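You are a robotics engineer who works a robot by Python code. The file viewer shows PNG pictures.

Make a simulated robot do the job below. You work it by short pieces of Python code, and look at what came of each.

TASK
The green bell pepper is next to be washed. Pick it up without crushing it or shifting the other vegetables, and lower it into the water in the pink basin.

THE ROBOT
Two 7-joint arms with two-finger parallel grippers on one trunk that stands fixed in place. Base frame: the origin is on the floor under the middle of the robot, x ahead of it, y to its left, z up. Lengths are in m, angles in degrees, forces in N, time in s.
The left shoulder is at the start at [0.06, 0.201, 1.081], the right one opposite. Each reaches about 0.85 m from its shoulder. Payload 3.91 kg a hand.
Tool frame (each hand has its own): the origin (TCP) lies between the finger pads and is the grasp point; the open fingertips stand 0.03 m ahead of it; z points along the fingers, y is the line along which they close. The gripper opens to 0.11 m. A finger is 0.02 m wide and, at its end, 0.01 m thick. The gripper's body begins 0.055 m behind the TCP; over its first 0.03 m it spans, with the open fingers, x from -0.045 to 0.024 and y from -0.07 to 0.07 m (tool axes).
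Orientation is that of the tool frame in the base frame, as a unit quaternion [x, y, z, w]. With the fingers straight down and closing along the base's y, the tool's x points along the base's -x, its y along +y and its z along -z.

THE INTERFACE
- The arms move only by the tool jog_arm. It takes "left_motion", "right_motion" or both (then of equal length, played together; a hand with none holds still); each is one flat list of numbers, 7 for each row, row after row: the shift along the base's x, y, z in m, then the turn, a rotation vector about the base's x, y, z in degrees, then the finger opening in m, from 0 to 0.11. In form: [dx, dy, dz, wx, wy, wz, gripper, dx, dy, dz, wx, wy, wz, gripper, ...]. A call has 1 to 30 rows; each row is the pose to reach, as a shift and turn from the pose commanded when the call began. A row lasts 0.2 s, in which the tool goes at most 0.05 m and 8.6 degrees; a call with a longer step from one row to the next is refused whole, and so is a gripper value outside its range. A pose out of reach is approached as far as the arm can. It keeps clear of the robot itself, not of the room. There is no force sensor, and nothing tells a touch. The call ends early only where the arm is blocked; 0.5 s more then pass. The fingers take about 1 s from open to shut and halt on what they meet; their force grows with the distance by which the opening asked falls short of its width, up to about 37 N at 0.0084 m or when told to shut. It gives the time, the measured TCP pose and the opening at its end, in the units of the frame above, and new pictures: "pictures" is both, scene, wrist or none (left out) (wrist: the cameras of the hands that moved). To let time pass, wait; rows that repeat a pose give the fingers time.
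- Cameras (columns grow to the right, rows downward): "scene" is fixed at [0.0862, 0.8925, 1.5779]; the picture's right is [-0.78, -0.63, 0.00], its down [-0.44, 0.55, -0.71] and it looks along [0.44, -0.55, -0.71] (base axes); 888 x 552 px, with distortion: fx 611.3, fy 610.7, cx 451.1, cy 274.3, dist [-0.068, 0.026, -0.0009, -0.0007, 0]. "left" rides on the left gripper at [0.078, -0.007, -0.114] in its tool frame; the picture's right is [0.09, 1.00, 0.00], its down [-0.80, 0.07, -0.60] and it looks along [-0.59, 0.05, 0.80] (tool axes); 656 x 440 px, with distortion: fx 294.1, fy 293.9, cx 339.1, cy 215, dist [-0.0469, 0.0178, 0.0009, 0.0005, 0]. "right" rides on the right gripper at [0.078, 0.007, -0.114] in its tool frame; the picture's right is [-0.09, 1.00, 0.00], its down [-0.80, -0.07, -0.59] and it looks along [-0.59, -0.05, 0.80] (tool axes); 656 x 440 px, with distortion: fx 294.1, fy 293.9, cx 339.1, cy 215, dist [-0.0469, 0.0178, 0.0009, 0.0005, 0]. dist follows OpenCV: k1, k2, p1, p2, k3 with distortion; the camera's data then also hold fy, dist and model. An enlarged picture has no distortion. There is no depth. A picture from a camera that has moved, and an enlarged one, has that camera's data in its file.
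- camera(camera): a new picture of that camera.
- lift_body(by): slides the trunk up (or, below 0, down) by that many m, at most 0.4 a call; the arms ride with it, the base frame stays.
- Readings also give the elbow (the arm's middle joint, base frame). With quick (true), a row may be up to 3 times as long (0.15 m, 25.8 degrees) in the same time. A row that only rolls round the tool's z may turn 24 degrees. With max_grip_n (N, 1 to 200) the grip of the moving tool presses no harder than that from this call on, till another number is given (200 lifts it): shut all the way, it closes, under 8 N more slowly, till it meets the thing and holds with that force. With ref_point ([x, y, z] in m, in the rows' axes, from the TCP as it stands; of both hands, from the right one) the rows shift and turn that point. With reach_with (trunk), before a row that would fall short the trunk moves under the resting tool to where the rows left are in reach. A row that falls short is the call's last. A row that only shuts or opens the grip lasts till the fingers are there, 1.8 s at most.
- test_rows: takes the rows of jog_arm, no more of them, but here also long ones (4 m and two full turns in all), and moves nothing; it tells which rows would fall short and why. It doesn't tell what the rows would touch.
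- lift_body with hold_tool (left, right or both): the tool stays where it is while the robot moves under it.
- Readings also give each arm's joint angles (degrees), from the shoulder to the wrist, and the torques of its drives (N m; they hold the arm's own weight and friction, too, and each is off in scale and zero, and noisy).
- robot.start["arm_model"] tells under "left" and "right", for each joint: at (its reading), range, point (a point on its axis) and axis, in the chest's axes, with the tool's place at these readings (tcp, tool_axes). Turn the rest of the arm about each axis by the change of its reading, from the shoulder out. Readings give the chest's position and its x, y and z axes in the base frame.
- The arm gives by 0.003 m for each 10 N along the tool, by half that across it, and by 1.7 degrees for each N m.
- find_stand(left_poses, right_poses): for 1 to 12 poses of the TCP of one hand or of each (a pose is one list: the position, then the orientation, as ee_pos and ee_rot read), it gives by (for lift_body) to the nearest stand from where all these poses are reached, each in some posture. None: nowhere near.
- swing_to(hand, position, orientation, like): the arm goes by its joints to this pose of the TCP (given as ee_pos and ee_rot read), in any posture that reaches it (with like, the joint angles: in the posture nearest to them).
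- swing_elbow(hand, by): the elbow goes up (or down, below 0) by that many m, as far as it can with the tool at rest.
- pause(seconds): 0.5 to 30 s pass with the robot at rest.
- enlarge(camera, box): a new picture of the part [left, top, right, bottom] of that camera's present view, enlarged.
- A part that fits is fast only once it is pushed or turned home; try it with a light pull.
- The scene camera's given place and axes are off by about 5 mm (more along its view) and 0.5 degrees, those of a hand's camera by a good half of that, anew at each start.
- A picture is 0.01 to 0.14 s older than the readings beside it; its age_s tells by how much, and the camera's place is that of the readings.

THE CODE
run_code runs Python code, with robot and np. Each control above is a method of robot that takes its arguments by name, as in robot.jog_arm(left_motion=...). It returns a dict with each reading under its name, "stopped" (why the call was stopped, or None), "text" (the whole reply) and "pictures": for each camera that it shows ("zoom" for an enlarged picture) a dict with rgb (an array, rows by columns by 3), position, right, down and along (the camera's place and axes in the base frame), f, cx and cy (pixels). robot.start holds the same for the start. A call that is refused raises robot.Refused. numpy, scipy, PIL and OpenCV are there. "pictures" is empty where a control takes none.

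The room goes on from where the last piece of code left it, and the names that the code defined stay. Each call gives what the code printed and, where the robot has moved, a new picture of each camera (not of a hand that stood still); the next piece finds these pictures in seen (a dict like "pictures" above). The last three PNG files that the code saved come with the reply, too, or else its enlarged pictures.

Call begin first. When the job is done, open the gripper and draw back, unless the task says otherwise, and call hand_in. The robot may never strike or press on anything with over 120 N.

Request:
begin()

```text
The code runs in /workdir/runs/start0.
time: 0.0
left_ee_pos: [0.182, 0.5675, 1.073]
left_ee_rot: [-0.001, 1.0, -0.001, -0.001]
left_width: 0.1101
left_joint angles: [64.0, -1.8, -2.2, 96.6, -8.7, 66.9, -64.0]
left_joint torques: [-0.36, -8.03, 0.01, -5.96, -0.06, 0.1, 0.03]
left_elbow: [0.0546, 0.3069, 1.4022]
right_ee_pos: [0.445, 0.0179, 1.1261]
right_ee_rot: [0.0, 1.0, -0.001, 0.0]
right_width: 0.1102
right_joint angles: [-33.9, 34.8, 5.1, 77.3, -18.7, 81.4, 43.4]
right_joint torques: [-2.14, -8.85, 1.7, -5.09, 0.03, 0.2, 0.12]
right_elbow: [0.2201, -0.1931, 1.3791]
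trunk travel left (down, up): [-0.525, 0.065]
chest position: [0.0019, 0.0013, 1.0806]
chest axes: [[1.0, 0.0004, -0.0012], [-0.0004, 1.0, -0.0012], [0.0012, 0.0012, 1.0]]
at 0 s; pictures: scene, right, left
```

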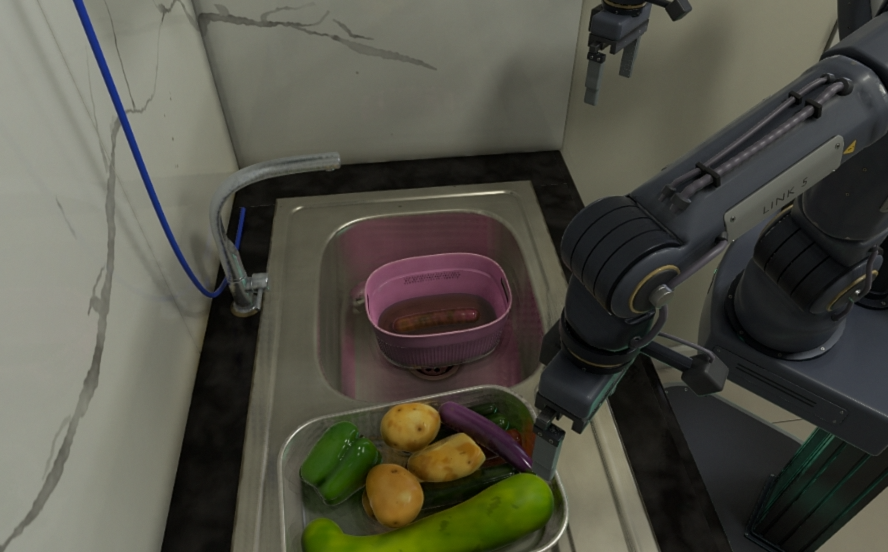

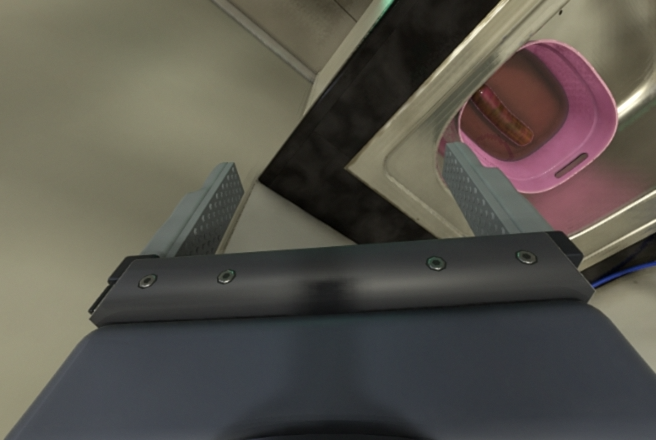

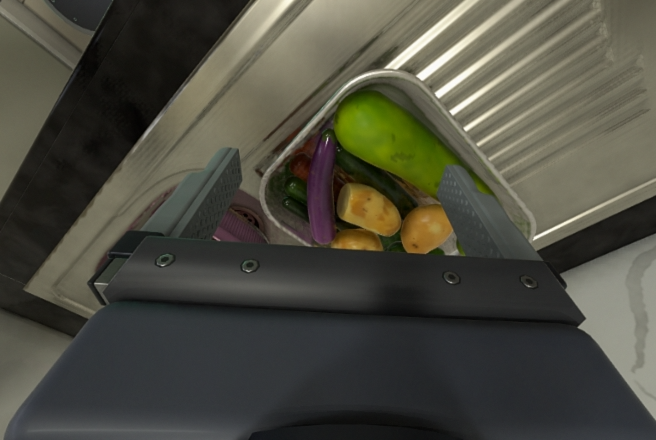

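```python
import json
print(robot.start.keys())
print(robot.start['arm_model'])
for k,v in robot.start['pictures'].items():
    print(k,{a:b for a,b in v.items() if a!='rgb'})
from PIL import Image
r=robot.enlarge(camera='scene',box=[260,360,580,552])
Image.fromarray(r['pictures']['zoom']['rgb']).save('a.png')
print({a:b for a,b in r['pictures']['zoom'].items() if a!='rgb'})
r=robot.enlarge(camera='scene',box=[300,200,580,400])
Image.fromarray(r['pictures']['zoom']['rgb']).save('b.png')
```

```text
dict_keys(['stopped', 'text', 'time', 'left_ee_pos', 'left_ee_rot', 'left_width', 'left_joint angles', 'left_joint torques', 'left_elbow', 'right_ee_pos', 'right_ee_rot', 'right_width', 'right_joint angles', 'right_joint torques', 'right_elbow', 'trunk travel left (down, up)', 'chest position', 'chest axes', 'pictures', 'arm_model'])
{'left': {'at': [63.96, -1.78, -2.18, 96.65, -8.74, 66.9, -64.02], 'range': [[-129.0, 129.0], [-84.0, 118.0], [-147.0, 147.0], [2.0, 152.0], [-164.0, 164.0], [-115.0, 115.0], [-172.0, 172.0]], 'point': [[0.0589, 0.1451, -0.1507], [0.0587, 0.2001, 0.0005], [0.0572, 0.2321, 0.0967], [0.0537, 0.3067, 0.3213], [0.094, 0.3893, 0.2822], [0.1796, 0.5648, 0.1994], [0.1797, 0.5649, 0.1294]], 'axis': [[-0.0012, 0.3418, 0.9398], [-0.8983, 0.4125, -0.1511], [0.0148, -0.3154, -0.9489], [-0.9144, 0.3798, -0.1405], [-0.4036, -0.8273, 0.3907], [-0.8989, 0.4383, -0.0006], [-0.0013, -0.0013, 1.0]], 'slides': [False, False, False, False, False, False, False], 'tcp': [0.1799, 0.5651, -0.0056], 'tool_axes': [[-1.0, 0.0002, -0.0013], [0.0002, 1.0, 0.0013], [0.0013, 0.0013, -1.0]]}, 'right': {'at': [-33.92, 34.77, 5.12, 77.29, -18.7, 81.41, 43.45], 'range': [[-129.0, 129.0], [-84.0, 118.0], [-147.0, 147.0], [2.0, 152.0], [-164.0, 164.0], [-115.0, 115.0], [-172.0, 172.0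]], 'point': [[0.0589, -0.1473, -0.1511], [0.0587, -0.2027, 0.0001], [0.1066, -0.201, 0.0894], [0.2183, -0.1972, 0.298], [0.29, -0.1293, 0.2832], [0.4423, 0.015, 0.2519], [0.4424, 0.0151, 0.1819]], 'axis': [[0.0012, 0.344, -0.939], [-0.5584, 0.7792, 0.2848], [0.4722, 0.0162, 0.8814], [-0.6171, 0.7201, 0.3173], [0.718, 0.6803, -0.1476], [-0.6878, 0.7259, 0.0001], [0.0012, 0.0013, -1.0]], 'slides': [False, False, False, False, False, False, False], 'tcp': [0.4425, 0.0153, 0.0469], 'tool_axes': [[-1.0, -0.0001, -0.0012], [-0.0001, 1.0, 0.0013], [0.0012, 0.0013, -1.0]]}}
scene {'position': array([0.0862, 0.8925, 1.5779]), 'right': array([-0.7804, -0.6252,  0.    ]), 'down': array([-0.4414,  0.551 , -0.7082]), 'along': array([ 0.4428, -0.5527, -0.706 ]), 'f': 611.3, 'cx': 451.1, 'cy': 274.3, 'fy': 610.7, 'dist': array([-0.068 ,  0.026 , -0.0009, -0.0007,  0.    ]), 'model': 'radial', 'age_s': 0.046}
right {'position': array([0.3658, 0.0253, 1.2389]), 'right': array([ 0.0868,  0.9963, -0.0029]), 'down': array([ 0.8014, -0.0681,  0.5944]), 'along': array([ 0.5919, -0.0539, -0.8042]), 'f': 294.1, 'cx': 339.1, 'cy': 215.0, 'fy': 293.9, 'dist': array([-0.0469,  0.0178,  0.0009,  0.0005,  0.    ]), 'model': 'radial', 'age_s': 0.053}
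left {'position': array([0.1048, 0.5603, 1.1867]), 'right': array([-8.690e-02,  9.962e-01,  4.000e-04]), 'down': array([0.8023, 0.0698, 0.5929]), 'along': array([ 0.5906,  0.0519, -0.8054]), 'f': 294.1, 'cx': 339.1, 'cy': 215.0, 'fy': 293.9, 'dist': array([-0.0469,  0.0178,  0.0009,  0.0005,  0.    ]), 'model': 'radial', 'age_s': 0.023}
{'position': array([0.0862, 0.8925, 1.5779]), 'right': array([-0.7804, -0.6252,  0.    ]), 'down': array([-0.4414,  0.551 , -0.7082]), 'along': array([ 0.4428, -0.5527, -0.706 ]), 'f': 1665.0, 'cx': 530.4, 'cy': -228.7, 'age_s': 0.046}
at 0 s; pictures: a.png, b.png
```

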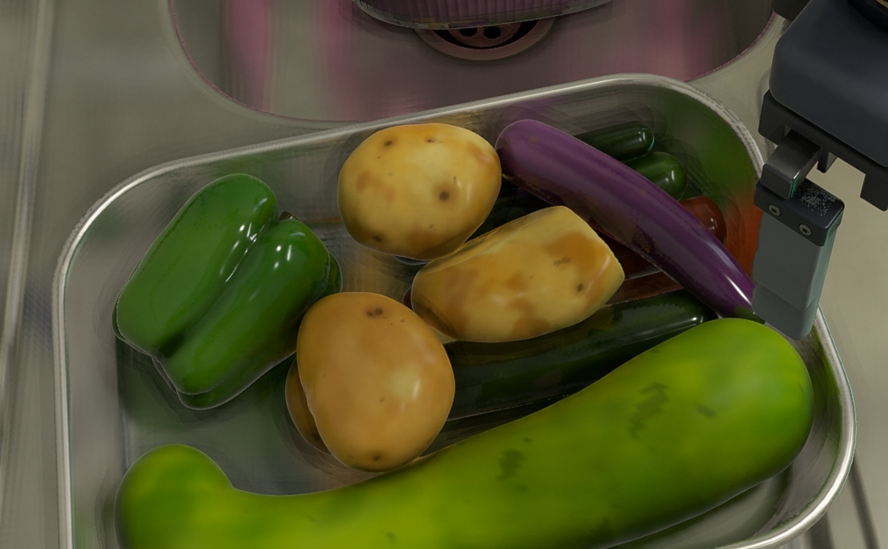

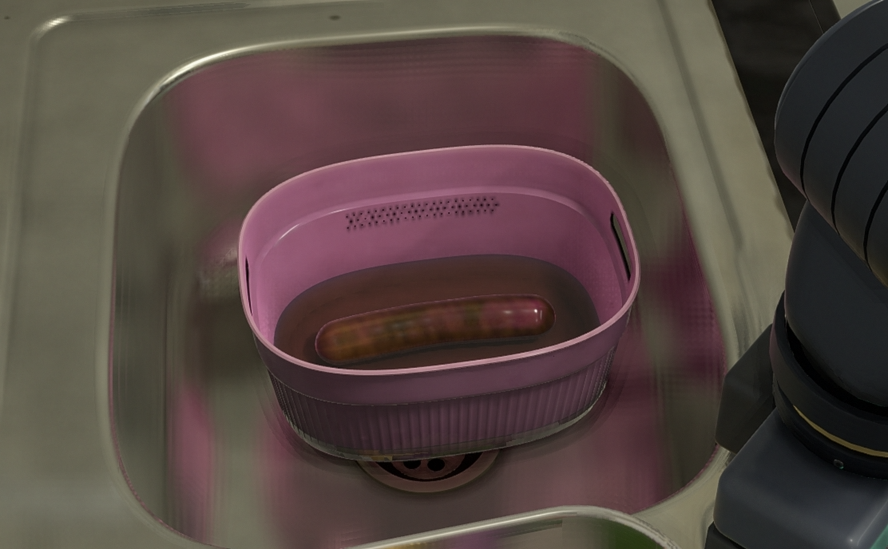

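```python
import cv2
from scipy.spatial.transform import Rotation as Rot
def ray(p,u,v):
    if 'dist' in p:
        K=np.array([[p['f'],0,p['cx']],[0,p.get('fy',p['f']),p['cy']],[0,0,1]])
        x,y=cv2.undistortPoints(np.array([[[u,v]]],float),K,np.array(p['dist'],float))[0,0]
    else:
        x,y=(u-p['cx'])/p['f'],(v-p['cy'])/p['f']
    d=x*np.array(p['right'])+y*np.array(p['down'])+np.array(p['along'])
    return np.array(p['position']),d/np.linalg.norm(d)
def tri(*rays):
    A=np.zeros((3,3));b=np.zeros(3)
    for o,d in rays:
        M=np.eye(3)-np.outer(d,d);A+=M;b+=M@o
    X=np.linalg.solve(A,b)
    return X.round(4),[round(float(np.linalg.norm(np.cross(X-o,d))),4) for o,d in rays]
def atz(p,u,v,z):
    o,d=ray(p,u,v);return (o+d*(z-o[2])/d[2]).round(4)
def proj(p,X):
    X=np.atleast_2d(X)-np.array(p['position'])
    c=np.stack([X@p['right'],X@p['down'],X@p['along']],1)
    K=np.array([[p['f'],0,p['cx']],[0,p.get('fy',p['f']),p['cy']],[0,0,1]])
    return cv2.projectPoints(c,np.zeros(3),np.zeros(3),K,np.array(p.get('dist',np.zeros(5)),float))[0][:,0]
S0=robot.start['pictures']['scene'];L0=robot.start['pictures']['left'];R0=robot.start['pictures']['right']
print('pot2',tri(ray(S0,447,458),ray(L0,368,209)))
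print('pot3',tri(ray(S0,394,494),ray(L0,427,228)))
print('eggplant tip',tri(ray(S0,533,472),ray(L0,329,131)))
print('carrot end',tri(ray(S0,398,324),ray(R0,528,138)))
print('carrot end2',tri(ray(S0,476,315),ray(R0,478,93)))
print('handle',tri(ray(S0,366,303),ray(R0,572,165)))
print('sink corner',tri(ray(S0,530,181),ray(R0,346,167)))
print('counter corner',tri(ray(S0,560,150),ray(R0,259,179)))
```

```text
pot2 (array([0.3152, 0.6117, 0.8917]), [0.0058, 0.0058])
pot3 (array([0.3313, 0.689 , 0.9005]), [0.0054, 0.0054])
eggplant tip (array([0.223 , 0.5577, 0.8857]), [0.006, 0.006])
carrot end (array([0.6193, 0.3733, 0.7007]), [0.0104, 0.0104])
carrot end2 (array([0.5244, 0.2599, 0.6973]), [0.0072, 0.0072])
handle (array([0.6449, 0.4199, 0.7779]), [0.0128, 0.0128])
sink corner (array([0.5766, 0.0179, 0.8471]), [0.0086, 0.0086])
counter corner (array([ 0.5877, -0.1176,  0.8454]), [0.01, 0.01])
at 0 s; pictures: none, as the robot has not moved
```

```python
print('pepper',atz(S0,340,462,0.89))
for uv in [(240,168),(213,300),(165,545),(277,198),(233,545)]: print(uv,atz(S0,*uv,0.85))
state={}
def upd(r):
    for h in ('left','right'):
        if h+'_ee_pos' in r:
            state[h]=(np.array(r[h+'_ee_pos']),Rot.from_quat(r[h+'_ee_rot']),r[h+'_width'])
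    return r
upd(robot.start)
def down(yaw,tilt=0):
    # yaw about base z; tilt about tool y
    return Rot.from_euler('z',yaw,degrees=True)*Rot.from_quat([0,1,0,0])*Rot.from_euler('y',tilt,degrees=True)
cmd={'left':(state['left'][0].copy(),state['left'][1])}
def rows(pos,R,g,step=0.03,ang=6,h='left',hold=0):
    p0,R0_=cmd[h]
    d=np.array(pos)-p0; w=(R*R0_.inv()).as_rotvec(degrees=True)
    n=int(max(1,np.ceil(np.linalg.norm(d)/step),np.ceil(np.linalg.norm(w)/ang)))
    out=[]
    for i in list(range(1,n+1))+[n]*hold:
        out+=list(d*i/n)+list(w*i/n)+[g]
    return [float(x) for x in out]
def go(pos,R,g,step=0.03,ang=6,h='left',hold=0,**kw):
    m=rows(pos,R,g,step,ang,h,hold)
    r=upd(robot.jog_arm(**{h+'_motion':m},**kw))
    if r['stopped']:
        print('STOPPED',r['stopped']); cmd[h]=(state[h][0].copy(),state[h][1])
    else: cmd[h]=(np.array(pos,float),R)
    print('t',r['time'],'pos',r[h+'_ee_pos'],'err',(np.array(r[h+'_ee_pos'])-pos).round(4),'rot err',(state[h][1]*R.inv()).as_rotvec(degrees=True).round(1),'w',r[h+'_width'],'q',r[h+'_joint angles'],'tau',r[h+'_joint torques'],'elbow',r[h+'_elbow'])
    return r
print(robot.test_rows(left_motion=rows([0.37,0.68,1.07],down(39),0.11))['text'])
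```

```text
pepper [0.4198 0.6939 0.89  ]
(240, 168) [1.0774 0.3524 0.85  ]
(213, 300) [0.8088 0.6123 0.85  ]
(165, 545) [0.5225 0.891  0.85  ]
(277, 198) [0.9376 0.3701 0.85  ]
(233, 545) [0.4598 0.8388 0.85  ]
every row is in reach
at 0 s; pictures: scene
```

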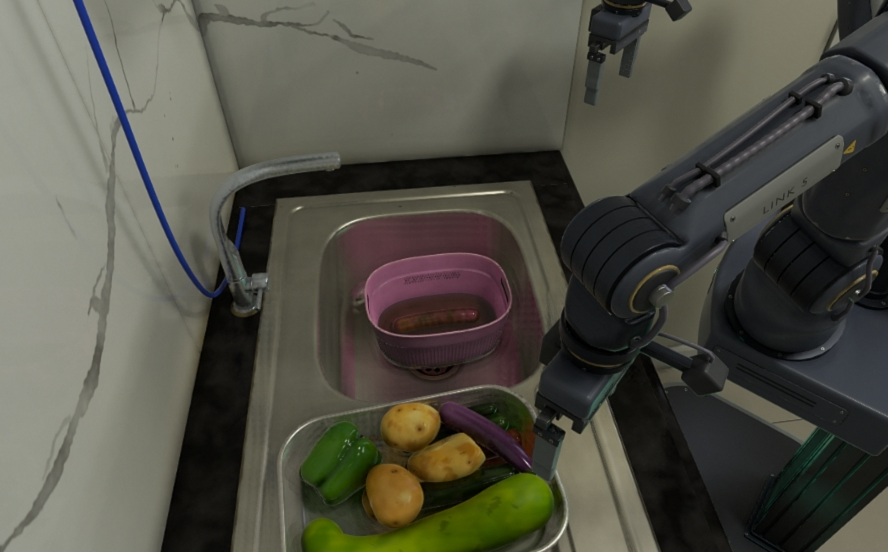

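```python
r=go([0.39,0.67,1.07],down(45),0.11,pictures='both')
L1=r['pictures']['left'];S1=r['pictures']['scene']
r=robot.enlarge(camera='left',box=[200,20,500,230]);Z1=r['pictures']['zoom']
Image.fromarray(Z1['rgb']).save('a.png')
```

```text
t 2.6 pos [0.386, 0.6692, 1.0722] err [-0.004  -0.0008  0.0022] rot err [0.1 0.1 0.2] w 0.1101 q [47.7, 33.5, -2.2, 44.6, -11.8, 86.5, -5.0] tau [-4.56, -13.8, 0.22, -6.68, -0.09, 0.14, 0.06] elbow [0.1855, 0.4277, 1.2986]
at 3 s; pictures: scene, left, a.png
```

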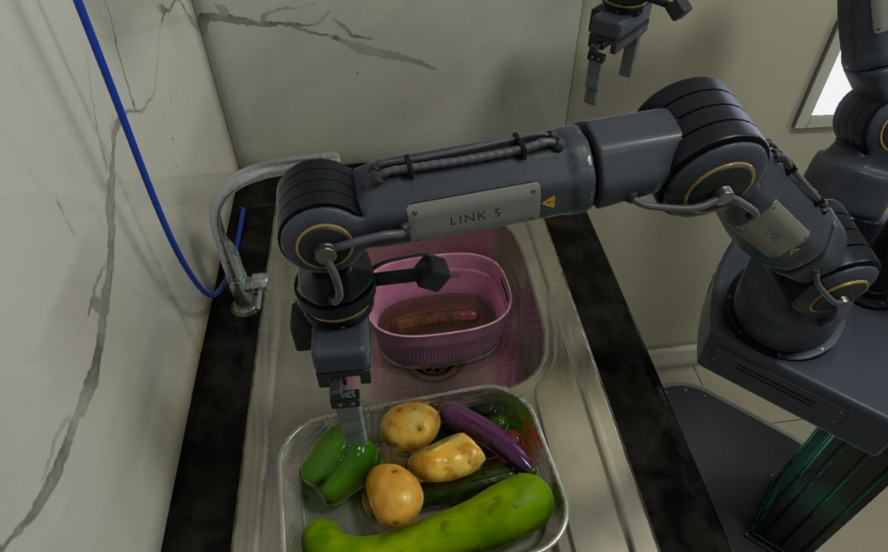

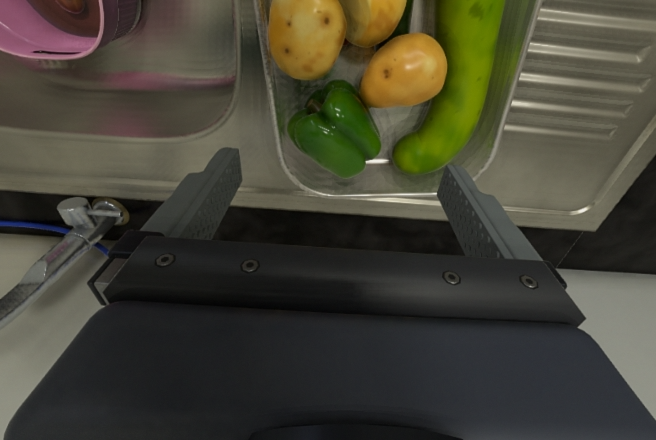

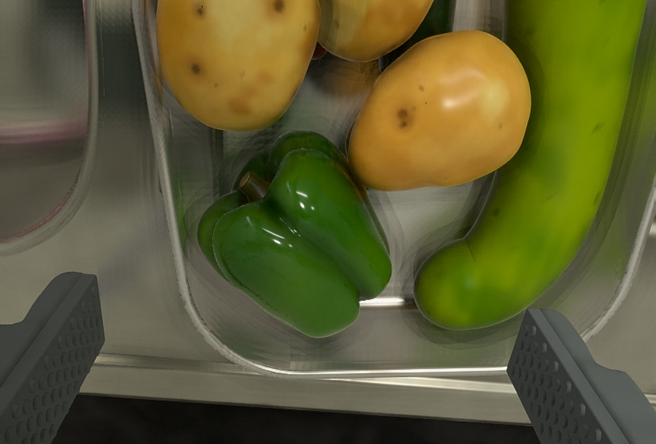

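```python
def snap(name,box=None,cam='left'):
    if box is None:
        p=robot.camera(camera=cam)['pictures'][cam]
    else:
        p=robot.enlarge(camera=cam,box=box)['pictures']['zoom']
    Image.fromarray(p['rgb']).save(name+'.png'); return p
def zoom_at(name,X,half=0.1,cam='left'):
    p=robot.camera(camera=cam)['pictures'][cam]
    uv=proj(p,X)[0]; dist=(np.array(X)-p['position'])@p['along']; h=half/dist*p['f']
    H,W=p['rgb'].shape[:2]; hw=h*W/H
    l=np.clip(uv[0]-hw,0,W-2*hw);t=np.clip(uv[1]-h,0,H-2*h)
    return snap(name,[int(l),int(t),int(l+2*hw),int(t+2*h)],cam)
print(tri(ray(Z1,403,118),ray(S0,388,475)))
P=np.array([0.42,0.69,0.89])
r=go([0.44,0.62,1.04],down(45),0.11,hold=1,pictures='wrist');L2=r['pictures']['left']
Z2=zoom_at('a',P,0.075)
r=go([0.36,0.74,1.04],down(45),0.11,hold=1,pictures='wrist');L3=r['pictures']['left']
Z3=zoom_at('b',P,0.075)
```

```text
(array([0.3449, 0.675 , 0.9185]), [0.007, 0.007])
t 3.8 pos [0.4393, 0.6199, 1.0399] err [-0.0007 -0.0001 -0.0001] rot err [0.1 0.1 0.2] w 0.1101 q [40.4, 35.0, -2.4, 50.9, -13.6, 80.6, 3.6] tau [-4.55, -13.51, 0.67, -6.31, -0.02, 0.08, 0.01] elbow [0.2081, 0.4145, 1.2966]
t 5.3 pos [0.3612, 0.7366, 1.0412] err [ 0.0012 -0.0034  0.0012] rot err [-0.   0.1 -0.1] w 0.1101 q [55.4, 45.5, -2.2, 25.3, -9.2, 92.2, -13.5] tau [-4.6, -15.31, -0.46, -6.33, -0.2, 0.04, 0.1] elbow [0.1967, 0.4692, 1.2339]
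at 5 s; pictures: scene, left, a.png, b.png
```

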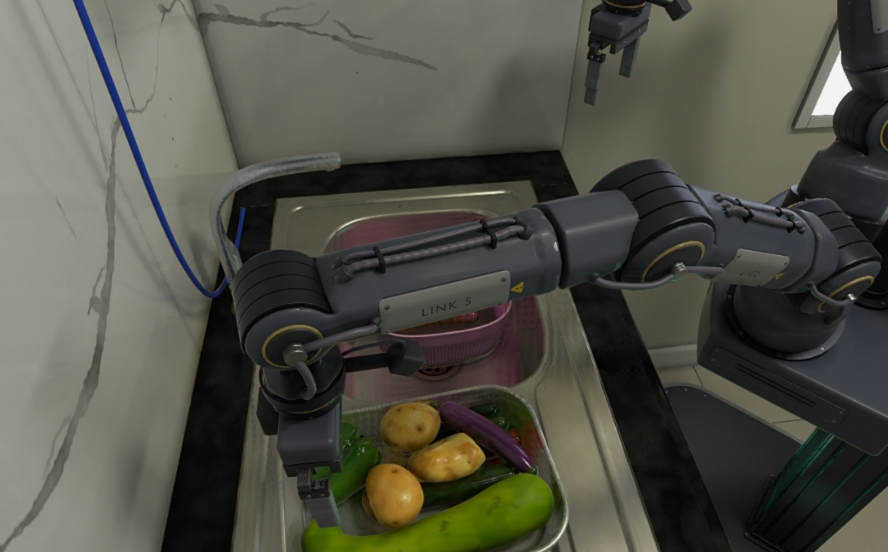

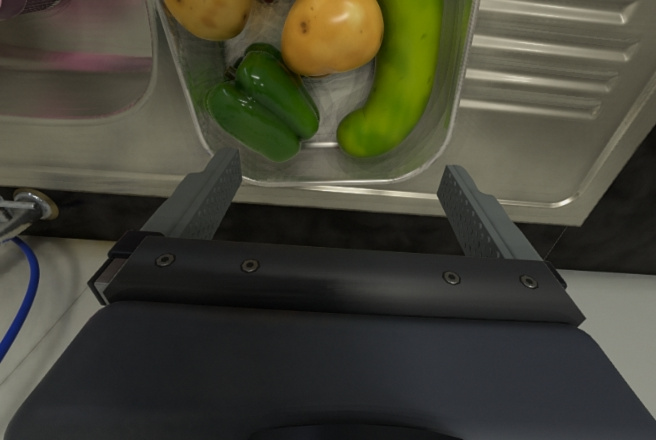

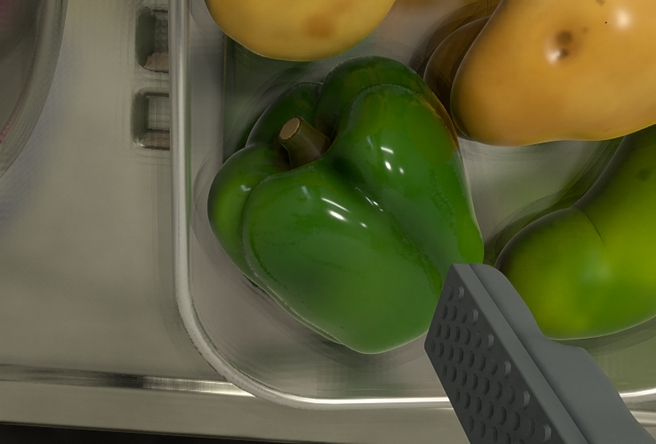

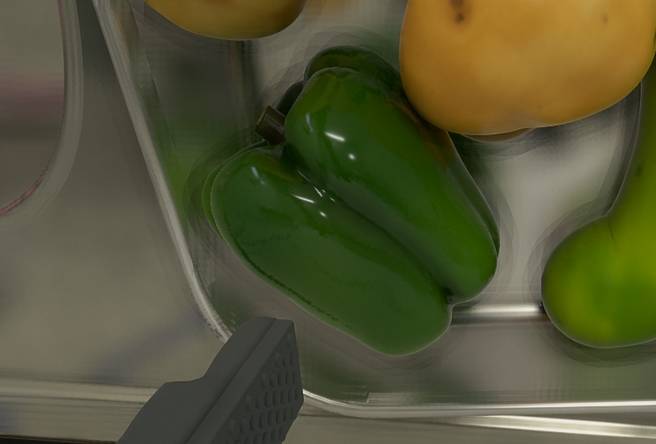

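```python
print('stem',tri(ray(Z1,245,180),ray(Z2,290,128),ray(Z3,262,118)))
print('spot',tri(ray(Z1,403,118),ray(Z2,565,44),ray(Z3,458,12)))
print('notch',tri(ray(Z1,360,300),ray(Z3,450,303)))
for p in (Z1,Z2,Z3): print({a:b for a,b in p.items() if a!='rgb'})
def ortho(p,z,c=(0.41,0.69),half=0.12,n=600):
    # picture up = +x, left = +y
    xs=c[0]+half-np.arange(n)*2*half/n; ys=c[1]+half-np.arange(n)*2*half/n
    X,Y=np.meshgrid(xs,ys,indexing='ij')
    uv=proj(p,np.stack([X.ravel(),Y.ravel(),np.full(n*n,z)],1)).reshape(n,n,2).astype(np.float32)
    im=cv2.remap(p['rgb'],uv[...,0],uv[...,1],cv2.INTER_LINEAR)
    for x in np.arange(np.ceil((c[0]-half)/0.02)*0.02,c[0]+half,0.02):
        r_=int((c[0]+half-x)/(2*half)*n); cv2.putText(im,'%.2f'%x,(2,r_+4),0,0.4,(255,255,0),1)
        for y in np.arange(np.ceil((c[1]-half)/0.02)*0.02,c[1]+half,0.02):
            c_=int((c[1]+half-y)/(2*half)*n); cv2.circle(im,(c_,r_),1,(255,255,255),-1); cv2.putText(im,'%.2f'%y,(c_-14,12),0,0.4,(255,255,0),1)
    return im
Image.fromarray(np.hstack([ortho(p,0.89) for p in (Z1,Z2,Z3)])).save('a.png')
```

```text
stem (array([0.4103, 0.6519, 0.8933]), [0.0008, 0.0004, 0.0005])
spot (array([0.3388, 0.6714, 0.9197]), [0.001, 0.0007, 0.0008])
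notch (array([0.4061, 0.734 , 0.8962]), [0.0003, 0.0003])
{'position': array([0.338 , 0.6079, 1.1853]), 'right': array([-7.682e-01,  6.402e-01, -7.000e-04]), 'down': array([0.515 , 0.6186, 0.5935]), 'along': array([ 0.3803,  0.4556, -0.8049]), 'f': 605.0, 'cx': 305.0, 'cy': 412.6, 'age_s': 0.053}
{'position': array([0.3902, 0.5598, 1.1537]), 'right': array([-0.7682,  0.6402,  0.0018]), 'down': array([0.5154, 0.6169, 0.5949]), 'along': array([ 0.3798,  0.4579, -0.8038]), 'f': 811.3, 'cx': 153.9, 'cy': 403.0, 'age_s': 0.035}
{'position': array([0.3112, 0.6762, 1.1534]), 'right': array([-0.7664,  0.6423,  0.0009]), 'down': array([0.5172, 0.6163, 0.5939]), 'along': array([ 0.3809,  0.4556, -0.8045]), 'f': 740.1, 'cx': 548.5, 'cy': 489.1, 'age_s': 0.042}
at 5 s; pictures: a.png
```

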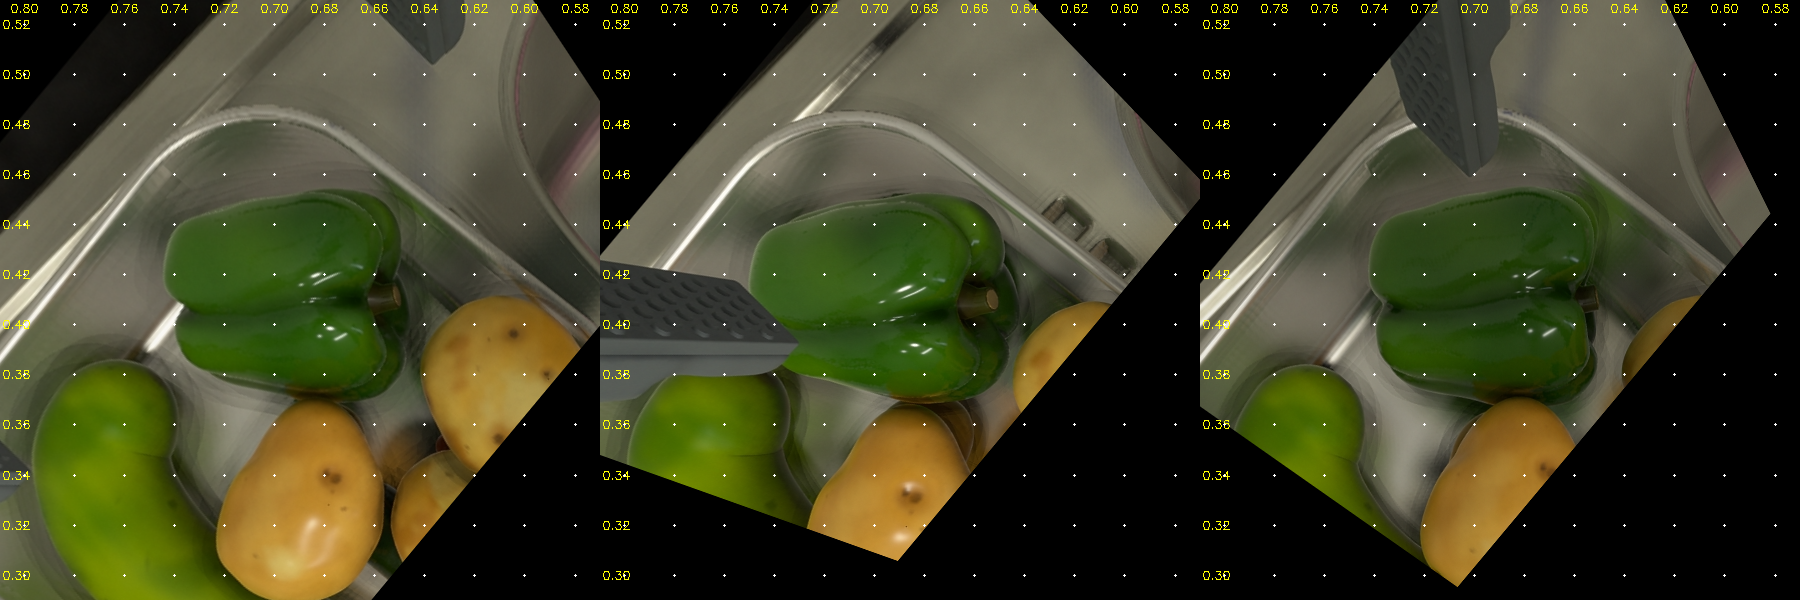

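```python
P=np.array([0.405,0.695,0.89])
r=go([0.365,0.735,1.0],down(90),0.11,hold=1,pictures='wrist');L4=r['pictures']['left']
Z4=zoom_at('a',P,0.075)
r=go([0.44,0.70,1.0],down(90),0.11,hold=1,pictures='wrist');L5=r['pictures']['left']
Z5=zoom_at('b',P,0.075)
Image.fromarray(np.hstack([ortho(p,0.893,half=0.08,n=800,c=(0.41,0.70)) for p in (Z4,Z5)])).save('c.png')
```

```text
t 7.2 pos [0.3664, 0.7347, 1.001] err [ 0.0014 -0.0003  0.001 ] rot err [0.1 0.1 0. ] w 0.1101 q [54.0, 46.0, -7.9, 31.9, -4.5, 84.9, 31.1] tau [-4.74, -14.92, -0.5, -6.96, -0.02, 0.14, 0.06] elbow [0.2051, 0.4648, 1.2337]
t 8.4 pos [0.4408, 0.6978, 1.0028] err [ 0.0008 -0.0022  0.0028] rot err [ 0.   0.  -0.2] w 0.1101 q [46.1, 51.6, -8.7, 23.7, -5.8, 89.2, 38.6] tau [-5.98, -15.05, -0.24, -6.49, -0.07, 0.03, 0.09] elbow [0.2479, 0.4551, 1.2108]
at 8 s; pictures: scene, left, a.png, b.png, c.png
```

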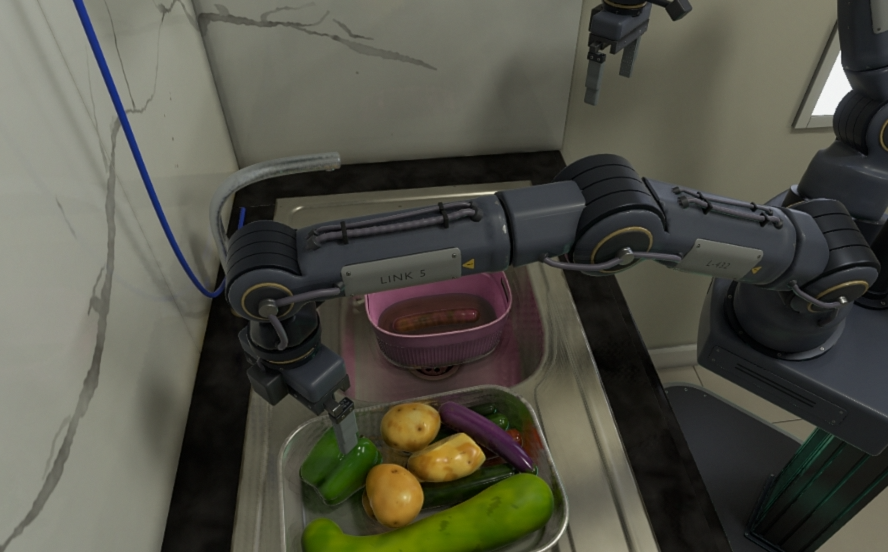

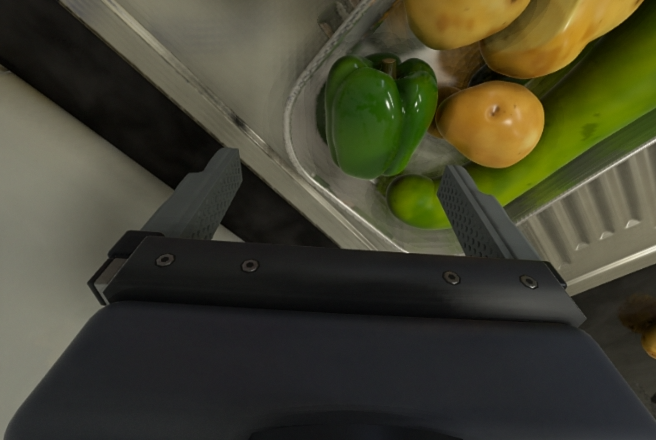

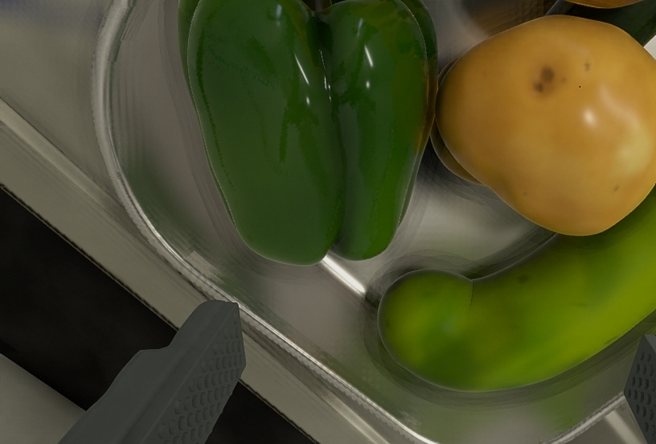

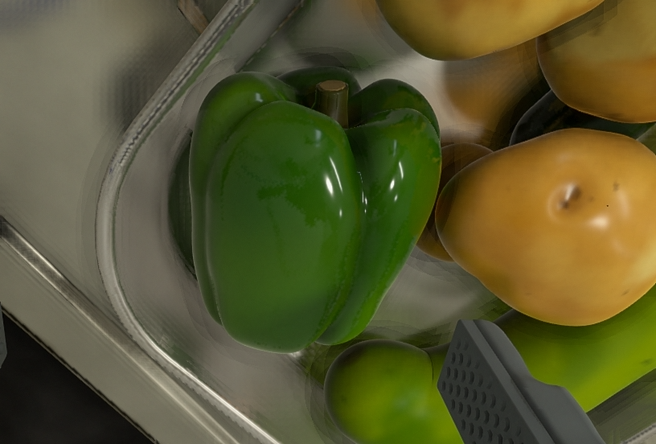

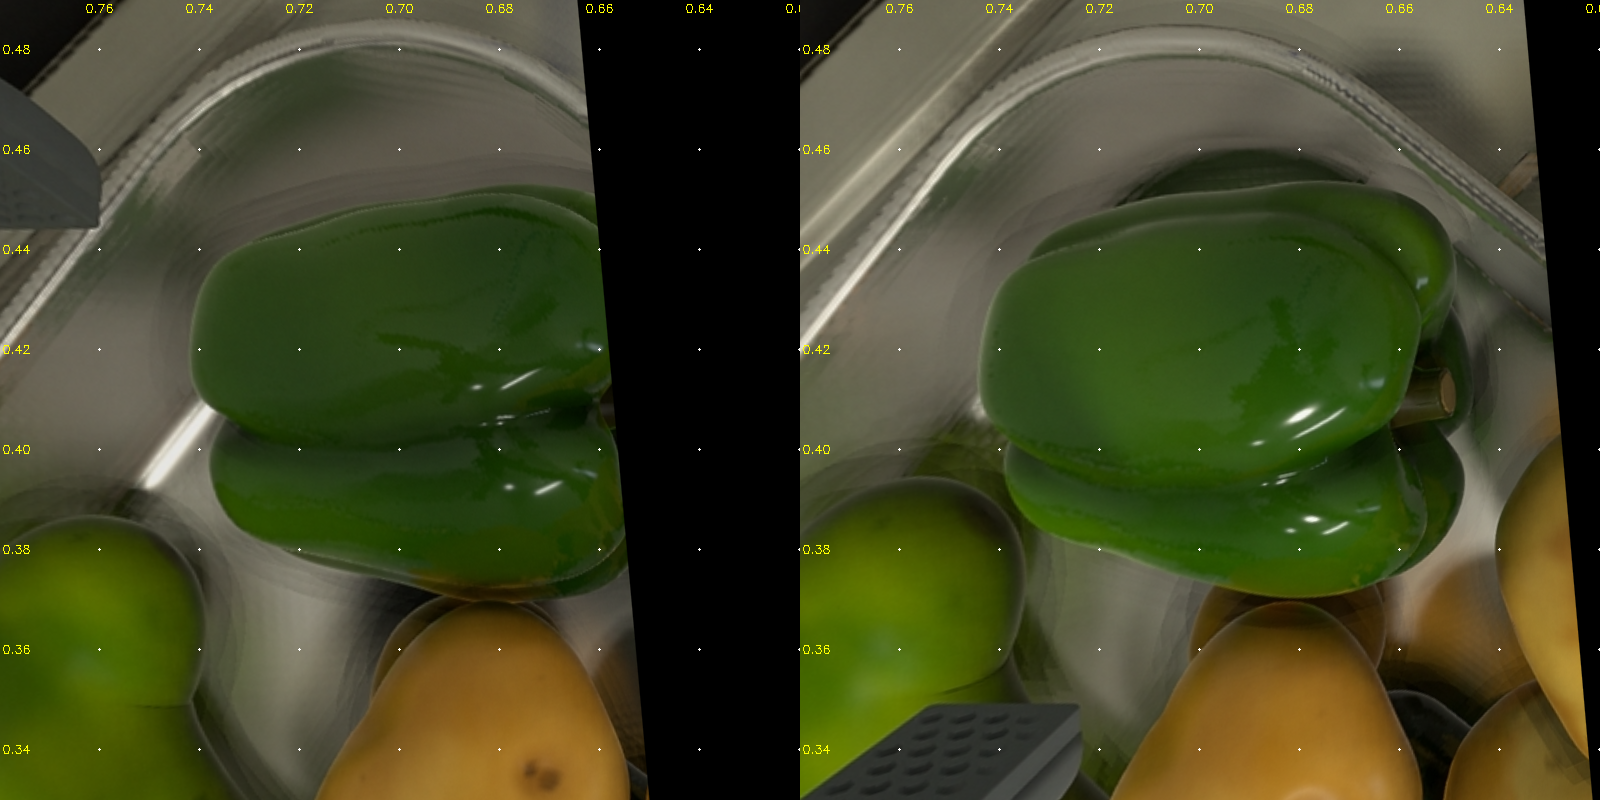

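```python
print('corner',tri(ray(L1,596,231),ray(L3,577,226)))
print('tap base',tri(ray(L1,110,212),ray(L3,37,203)), atz(S0,245,310,0.85))
for z in (1.0,1.05,1.1,1.15): print('tip',atz(S0,338,160,z))
r=go([0.43,0.56,1.03],down(90,0),0.11)
Rv=Rot.from_euler('x',25,degrees=True)*down(90)
print(robot.test_rows(left_motion=rows([0.43,0.56,0.98],Rv,0.11))['text'])
r=go([0.43,0.56,0.98],Rv,0.11,hold=1,pictures='wrist');L6=r['pictures']['left']
Z6=zoom_at('a',P,0.065)
r=go([0.46,0.45,1.03],down(0),0.11,hold=1,pictures='wrist',ang=8);L7=r['pictures']['left']
```

```text
corner (array([0.2314, 1.0169, 0.889 ]), [0.0011, 0.0011])
tap base (array([0.7602, 0.5805, 0.8367]), [0.0017, 0.0017]) [0.7498 0.5928 0.85  ]
tip [0.7626 0.3477 1.    ]
tip [0.7041 0.3949 1.05  ]
tip [0.6456 0.442  1.1   ]
tip [0.5871 0.4891 1.15  ]
t 9.8 pos [0.4274, 0.5584, 1.0336] err [-0.0026 -0.0016  0.0036] rot err [ 0.2 -0.  -0.2] w 0.1101 q [32.0, 26.5, -8.5, 69.5, -12.4, 71.5, 53.3] tau [-4.17, -11.07, 0.67, -6.5, -0.01, 0.15, 0.03] elbow [0.1877, 0.3791, 1.3373]
every row is in reach
t 11.3 pos [0.4288, 0.5585, 0.9806] err [-0.0012 -0.0015  0.0006] rot err [0.1 0.1 0. ] w 0.1101 q [16.4, 26.7, -20.7, 89.1, -40.1, 46.0, 80.7] tau [-4.52, -10.16, -0.15, -5.62, -0.43, -0.03, 0.05] elbow [0.2066, 0.3432, 1.348]
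t 14.0 pos [0.4596, 0.4483, 1.0322] err [-0.0004 -0.0017  0.0022] rot err [ 0.   0.  -0.2] w 0.1101 q [30.0, 23.2, 8.5, 81.7, -23.6, 68.8, -15.3] tau [-4.13, -10.08, 1.45, -6.03, -0.02, 0.16, 0.05] elbow [0.1741, 0.373, 1.3509]
at 14 s; pictures: scene, left, a.png
```

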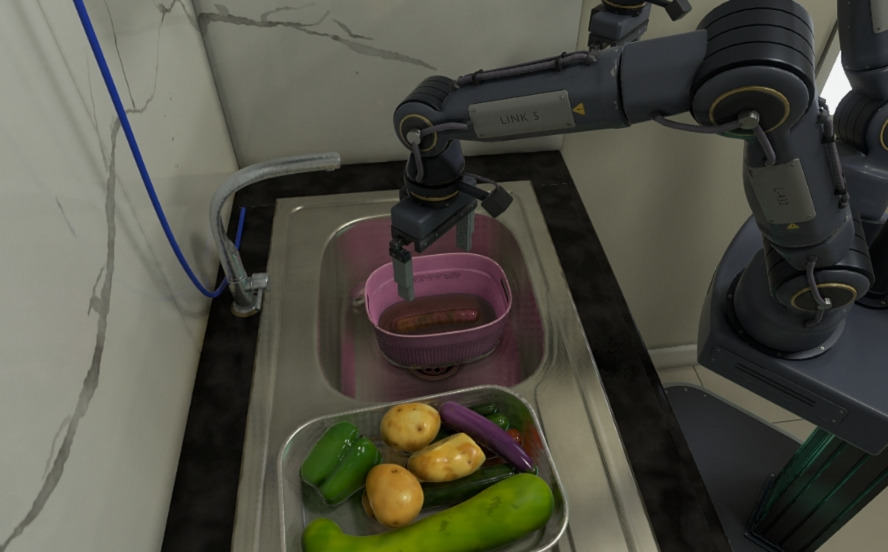

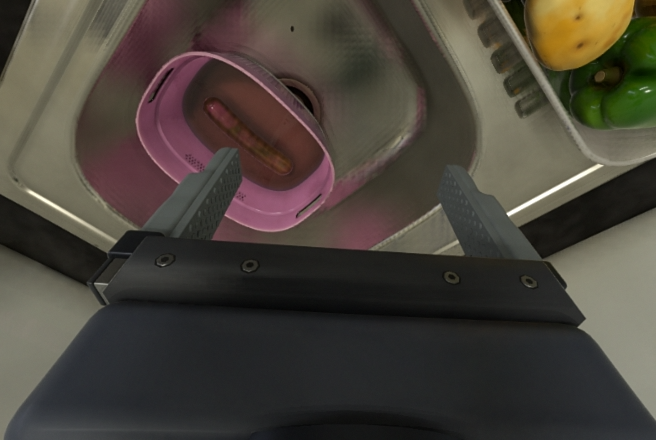

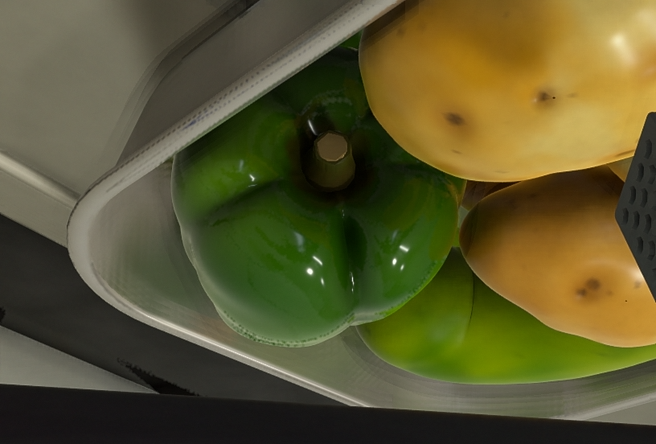

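```python
print('stem',tri(ray(Z1,245,180),ray(Z2,290,128),ray(Z3,262,118),ray(Z5,332,86),ray(Z6,332,147),ray(L7,600,76)))
print('spot',tri(ray(Z1,403,118),ray(Z2,565,44),ray(Z3,458,12),ray(Z4,546,76),ray(Z5,571,193),ray(Z6,591,287)))
polys=[(Z1,[(300,131),(325,138),(345,160),(362,195),(380,230),(391,262),(388,285),(375,298),(360,301),(355,320),(340,333),(320,337),(300,332),(270,312),(240,291),(215,272),(202,252),(197,232),(203,213),(218,198),(233,190),(240,172),(252,157),(268,150),(280,136)]),
(Z2,[(370,56),(400,62),(425,82),(448,112),(460,150),(470,195),(483,240),(483,262),(480,300),(425,338),(400,348),(370,354),(345,347),(310,325),(270,298),(240,272),(218,240),(208,205),(212,180),(228,157),(245,147),(255,122),(280,97),(305,83),(322,82),(340,63)]),
(Z3,[(345,45),(375,52),(398,72),(415,95),(435,115),(450,135),(465,165),(485,200),(498,235),(497,265),(485,290),(465,302),(451,304),(449,325),(432,346),(400,356),(375,350),(330,326),(285,297),(245,268),(218,235),(204,200),(206,178),(222,158),(250,145),(268,141),(280,100),(303,80),(308,62),(325,48)]),
(Z4,[(180,-300),(180,0),(178,30),(185,75),(198,120),(210,165),(225,205),(238,238),(260,258),(290,266),(318,263),(328,253),(345,260),(370,259),(388,248),(402,218),(420,165),(432,125),(438,80),(438,40),(428,10),(420,0),(420,-300)]),
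(Z5,[(245,71),(278,77),(300,67),(335,66),(355,77),(360,88),(385,79),(410,85),(432,110),(441,145),(440,185),(428,220),(405,262),(385,295),(368,325),(345,342),(318,344),(300,351),(275,352),(240,342),(222,327),(208,310),(196,275),(191,220),(189,165),(195,120),(210,90),(228,75)]),
(Z6,[(180,0),(173,160),(172,190),(180,232),(200,280),(222,320),(250,340),(290,347),(325,341),(353,324),(385,318),(420,292),(445,262),(457,230),(461,205),(465,182),(470,100),(450,0)])]
import matplotlib; matplotlib.use('Agg')
import matplotlib.pyplot as plt
from matplotlib.path import Path
gx=np.arange(0.355,0.47,0.001);gy=np.arange(0.63,0.765,0.001);gz=np.arange(0.83,0.945,0.001)
G=np.stack(np.meshgrid(gx,gy,gz,indexing='ij'),-1).reshape(-1,3)
def pz(p,X):
    X=X-p['position'];a=X@p['along'];return np.stack([X@p['right']/a*p['f']+p['cx'],X@p['down']/a*p['f']+p['cy']],1)
ins=np.ones(len(G),bool)
for p,pl in polys:
    idx=np.where(ins)[0]; ins[idx]=Path(pl).contains_points(pz(p,G[idx]))
V=ins.reshape(len(gx),len(gy),len(gz))
fig,ax=plt.subplots(2,3,figsize=(15,10))
for a,y in zip(ax.ravel(),[0.67,0.69,0.70,0.71,0.72]):
    a.imshow(V[:,np.argmin(abs(gy-y)),:].T,origin='lower',extent=[gx[0],gx[-1],gz[0],gz[-1]]);a.set_title('y=%.2f'%y);a.grid()
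a=ax[1,2];a.imshow(V[np.argmin(abs(gx-0.415))].T,origin='lower',extent=[gy[0],gy[-1],gz[0],gz[-1]]);a.grid()
plt.tight_layout();plt.savefig('a.png',dpi=80)
Z7=snap('b',[100,20,400,250])
```

```text
stem (array([0.4102, 0.6517, 0.8942]), [0.0007, 0.0003, 0.0008, 0.0019, 0.0007, 0.0017])
spot (array([0.3387, 0.6704, 0.9192]), [0.0006, 0.0014, 0.0018, 0.0014, 0.0018, 0.0014])
Traceback (most recent call last):
  File "code9", line 10, in <module>
    import matplotlib; matplotlib.use('Agg')
    ^^^^^^^^^^^^^^^^^
ModuleNotFoundError: No module named 'matplotlib'
at 14 s; pictures: none, as the robot has not moved
```

```python
gx=np.arange(0.355,0.47,0.001);gy=np.arange(0.63,0.765,0.001);gz=np.arange(0.83,0.945,0.001)
G=np.stack(np.meshgrid(gx,gy,gz,indexing='ij'),-1).reshape(-1,3)
def pz(p,X):
    X=X-p['position'];a=X@p['along'];return np.stack([X@p['right']/a*p['f']+p['cx'],X@p['down']/a*p['f']+p['cy']],1)
ins=np.ones(len(G),bool)
for p,pl in polys:
    m=np.zeros((1400,1600),np.uint8);cv2.fillPoly(m,[np.array(pl)+400],1)
    uv=np.clip(pz(p,G).round().astype(int)+400,0,1399); ins&=m[uv[:,1],uv[:,0]]>0
V=ins.reshape(len(gx),len(gy),len(gz))
def panel(A,ga,t):
    im=cv2.resize((A.T[::-1]*160).astype(np.uint8),None,fx=4,fy=4,interpolation=0);im=np.dstack([im*0,im,im*0]).copy()
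    for i,v in enumerate(ga):
        if round(v*1000)%10==0: cv2.line(im,(i*4,0),(i*4,999),(90,90,90),1);cv2.putText(im,'%.2f'%v,(i*4-14,12),0,0.35,(255,255,0),1)
    for i,v in enumerate(gz[::-1]):
        if round(v*1000)%10==0: cv2.line(im,(0,i*4),(999,i*4),(90,90,90),1);cv2.putText(im,'%.2f'%v,(0,i*4),0,0.35,(255,255,0),1)
    cv2.putText(im,t,(200,440),0,0.6,(255,255,255),1);return im
Image.fromarray(np.hstack([panel(V[:,np.argmin(abs(gy-y)),:],gx,'y=%.2f'%y) for y in (0.67,0.69,0.71)]+[panel(V[np.argmin(abs(gx-0.415))],gy,'x=.415')])).save('a.png')
Z7=snap('b',[100,20,400,250])
```

```text
at 14 s; pictures: a.png, b.png
```

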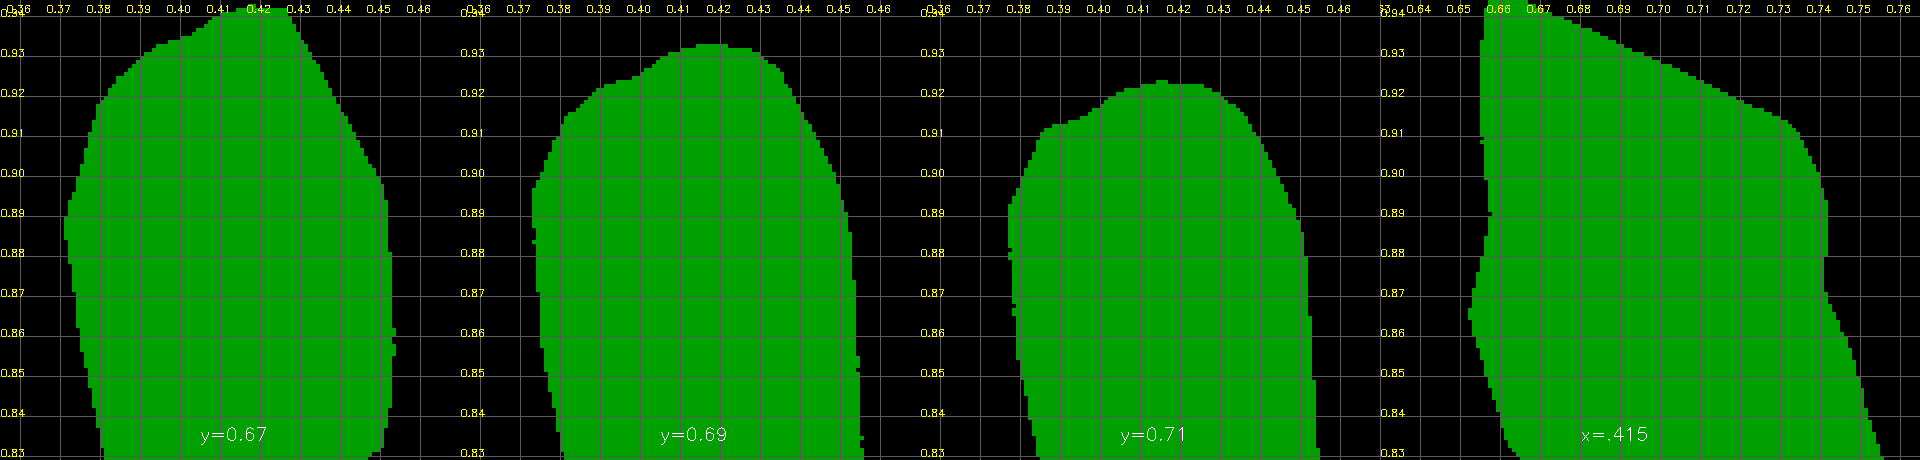

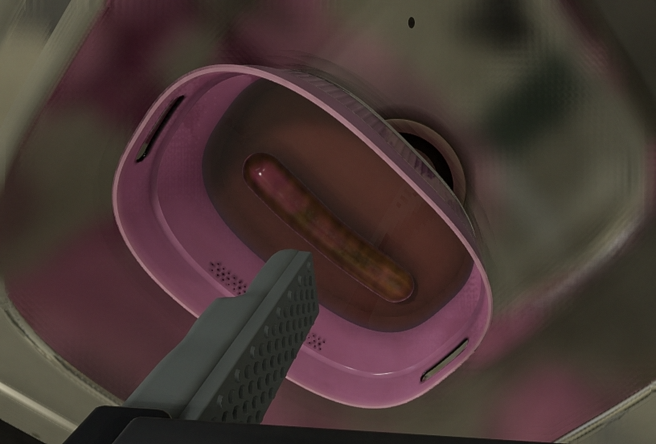

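```python
B=np.array([0.57,0.33,0.74])
r=go([0.52,0.36,1.0],down(45),0.11,hold=1,pictures='wrist',ang=8);L8=r['pictures']['left']
Z8=zoom_at('a',B,0.13)
r=go([0.52,0.36,0.96],down(125),0.11,hold=1,pictures='wrist',ang=8);L9=r['pictures']['left']
Z9=zoom_at('b',B,0.13)
```

```text
t 15.9 pos [0.5196, 0.3599, 1.0001] err [-0.0004 -0.0001  0.0001] rot err [ 0.3 -0.   0.2] w 0.1101 q [13.1, 31.9, 0.5, 79.7, -22.1, 65.3, 41.3] tau [-6.68, -10.68, 1.17, -5.92, -0.16, 0.15, 0.04] elbow [0.2341, 0.3388, 1.3352]
t 18.7 pos [0.5191, 0.3585, 0.962] err [-0.0009 -0.0015  0.002 ] rot err [-0.3  0.3 -0. ] w 0.1101 q [4.0, 36.0, -15.9, 81.7, -11.7, 58.3, 114.0] tau [-7.04, -10.6, 0.19, -5.38, -0.02, 0.13, 0.08] elbow [0.2557, 0.3087, 1.3332]
at 19 s; pictures: scene, left, a.png, b.png
```

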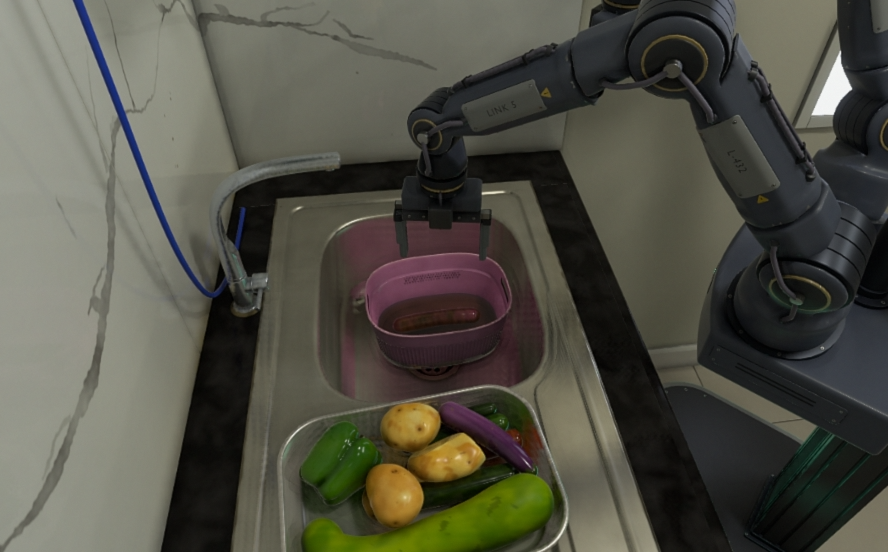

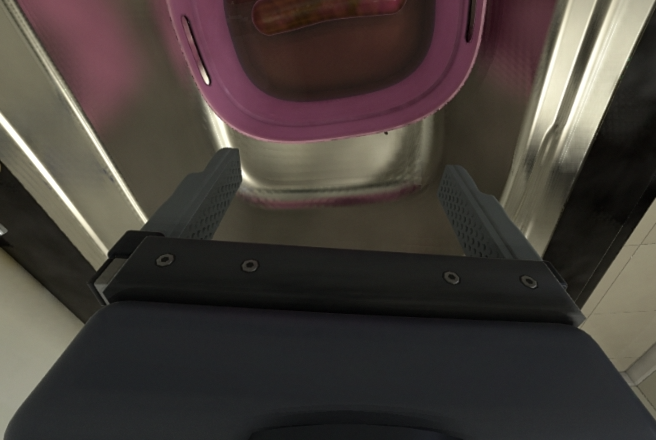

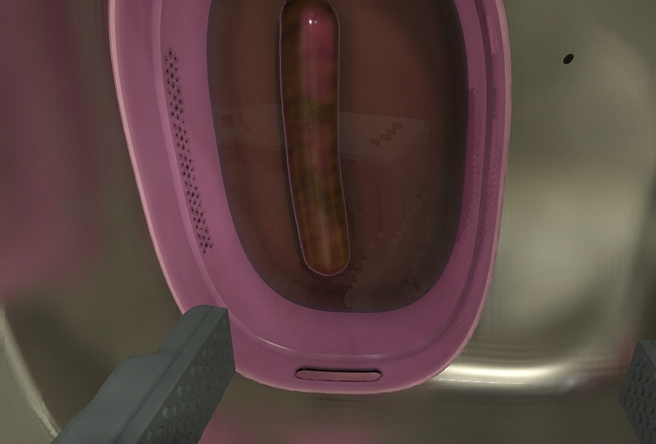

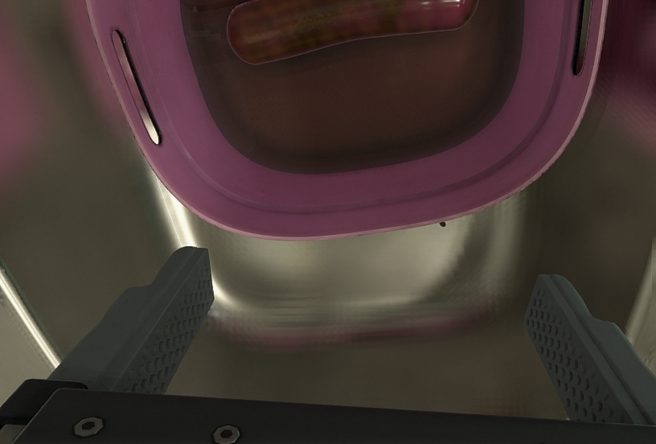

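```python
print('far handle a',tri(ray(Z7,421,380),ray(Z8,296,373),ray(Z9,117,30)))
print('far handle b',tri(ray(Z7,467,339),ray(Z8,382,375),ray(Z9,158,144)))
print('near handle b',tri(ray(Z7,183,97),ray(Z9,578,74)))
print('carrot far',tri(ray(Z7,398,286),ray(Z8,327,254),ray(Z9,250,34)))
print('carrot near',tri(ray(Z7,262,172),ray(Z8,310,20),ray(Z9,450,2)))
print('floor spot',tri(ray(Z7,411,22),ray(Z8,568,59),ray(Z9,443,224)))
for z in (0.70,0.72,0.79):
    Image.fromarray(np.hstack([ortho(p,z,half=0.15,n=600,c=(0.57,0.33)) for p in (Z7,Z8,Z9)])).save('o%d.png'%(z*100))
```

```text
far handle a (array([0.6701, 0.3955, 0.7621]), [0.0026, 0.0019, 0.0039])
far handle b (array([0.6254, 0.4347, 0.7627]), [0.0011, 0.0024, 0.0024])
near handle b (array([0.4594, 0.2458, 0.7665]), [0.0045, 0.0045])
carrot far (array([0.6236, 0.3636, 0.6791]), [0.0039, 0.0023, 0.0043])
carrot near (array([0.5278, 0.2584, 0.6854]), [0.0018, 0.0019, 0.0009])
floor spot (array([0.4155, 0.3764, 0.6646]), [0.0028, 0.002, 0.0042])
at 19 s; pictures: o70.png, o72.png, o79.png
```

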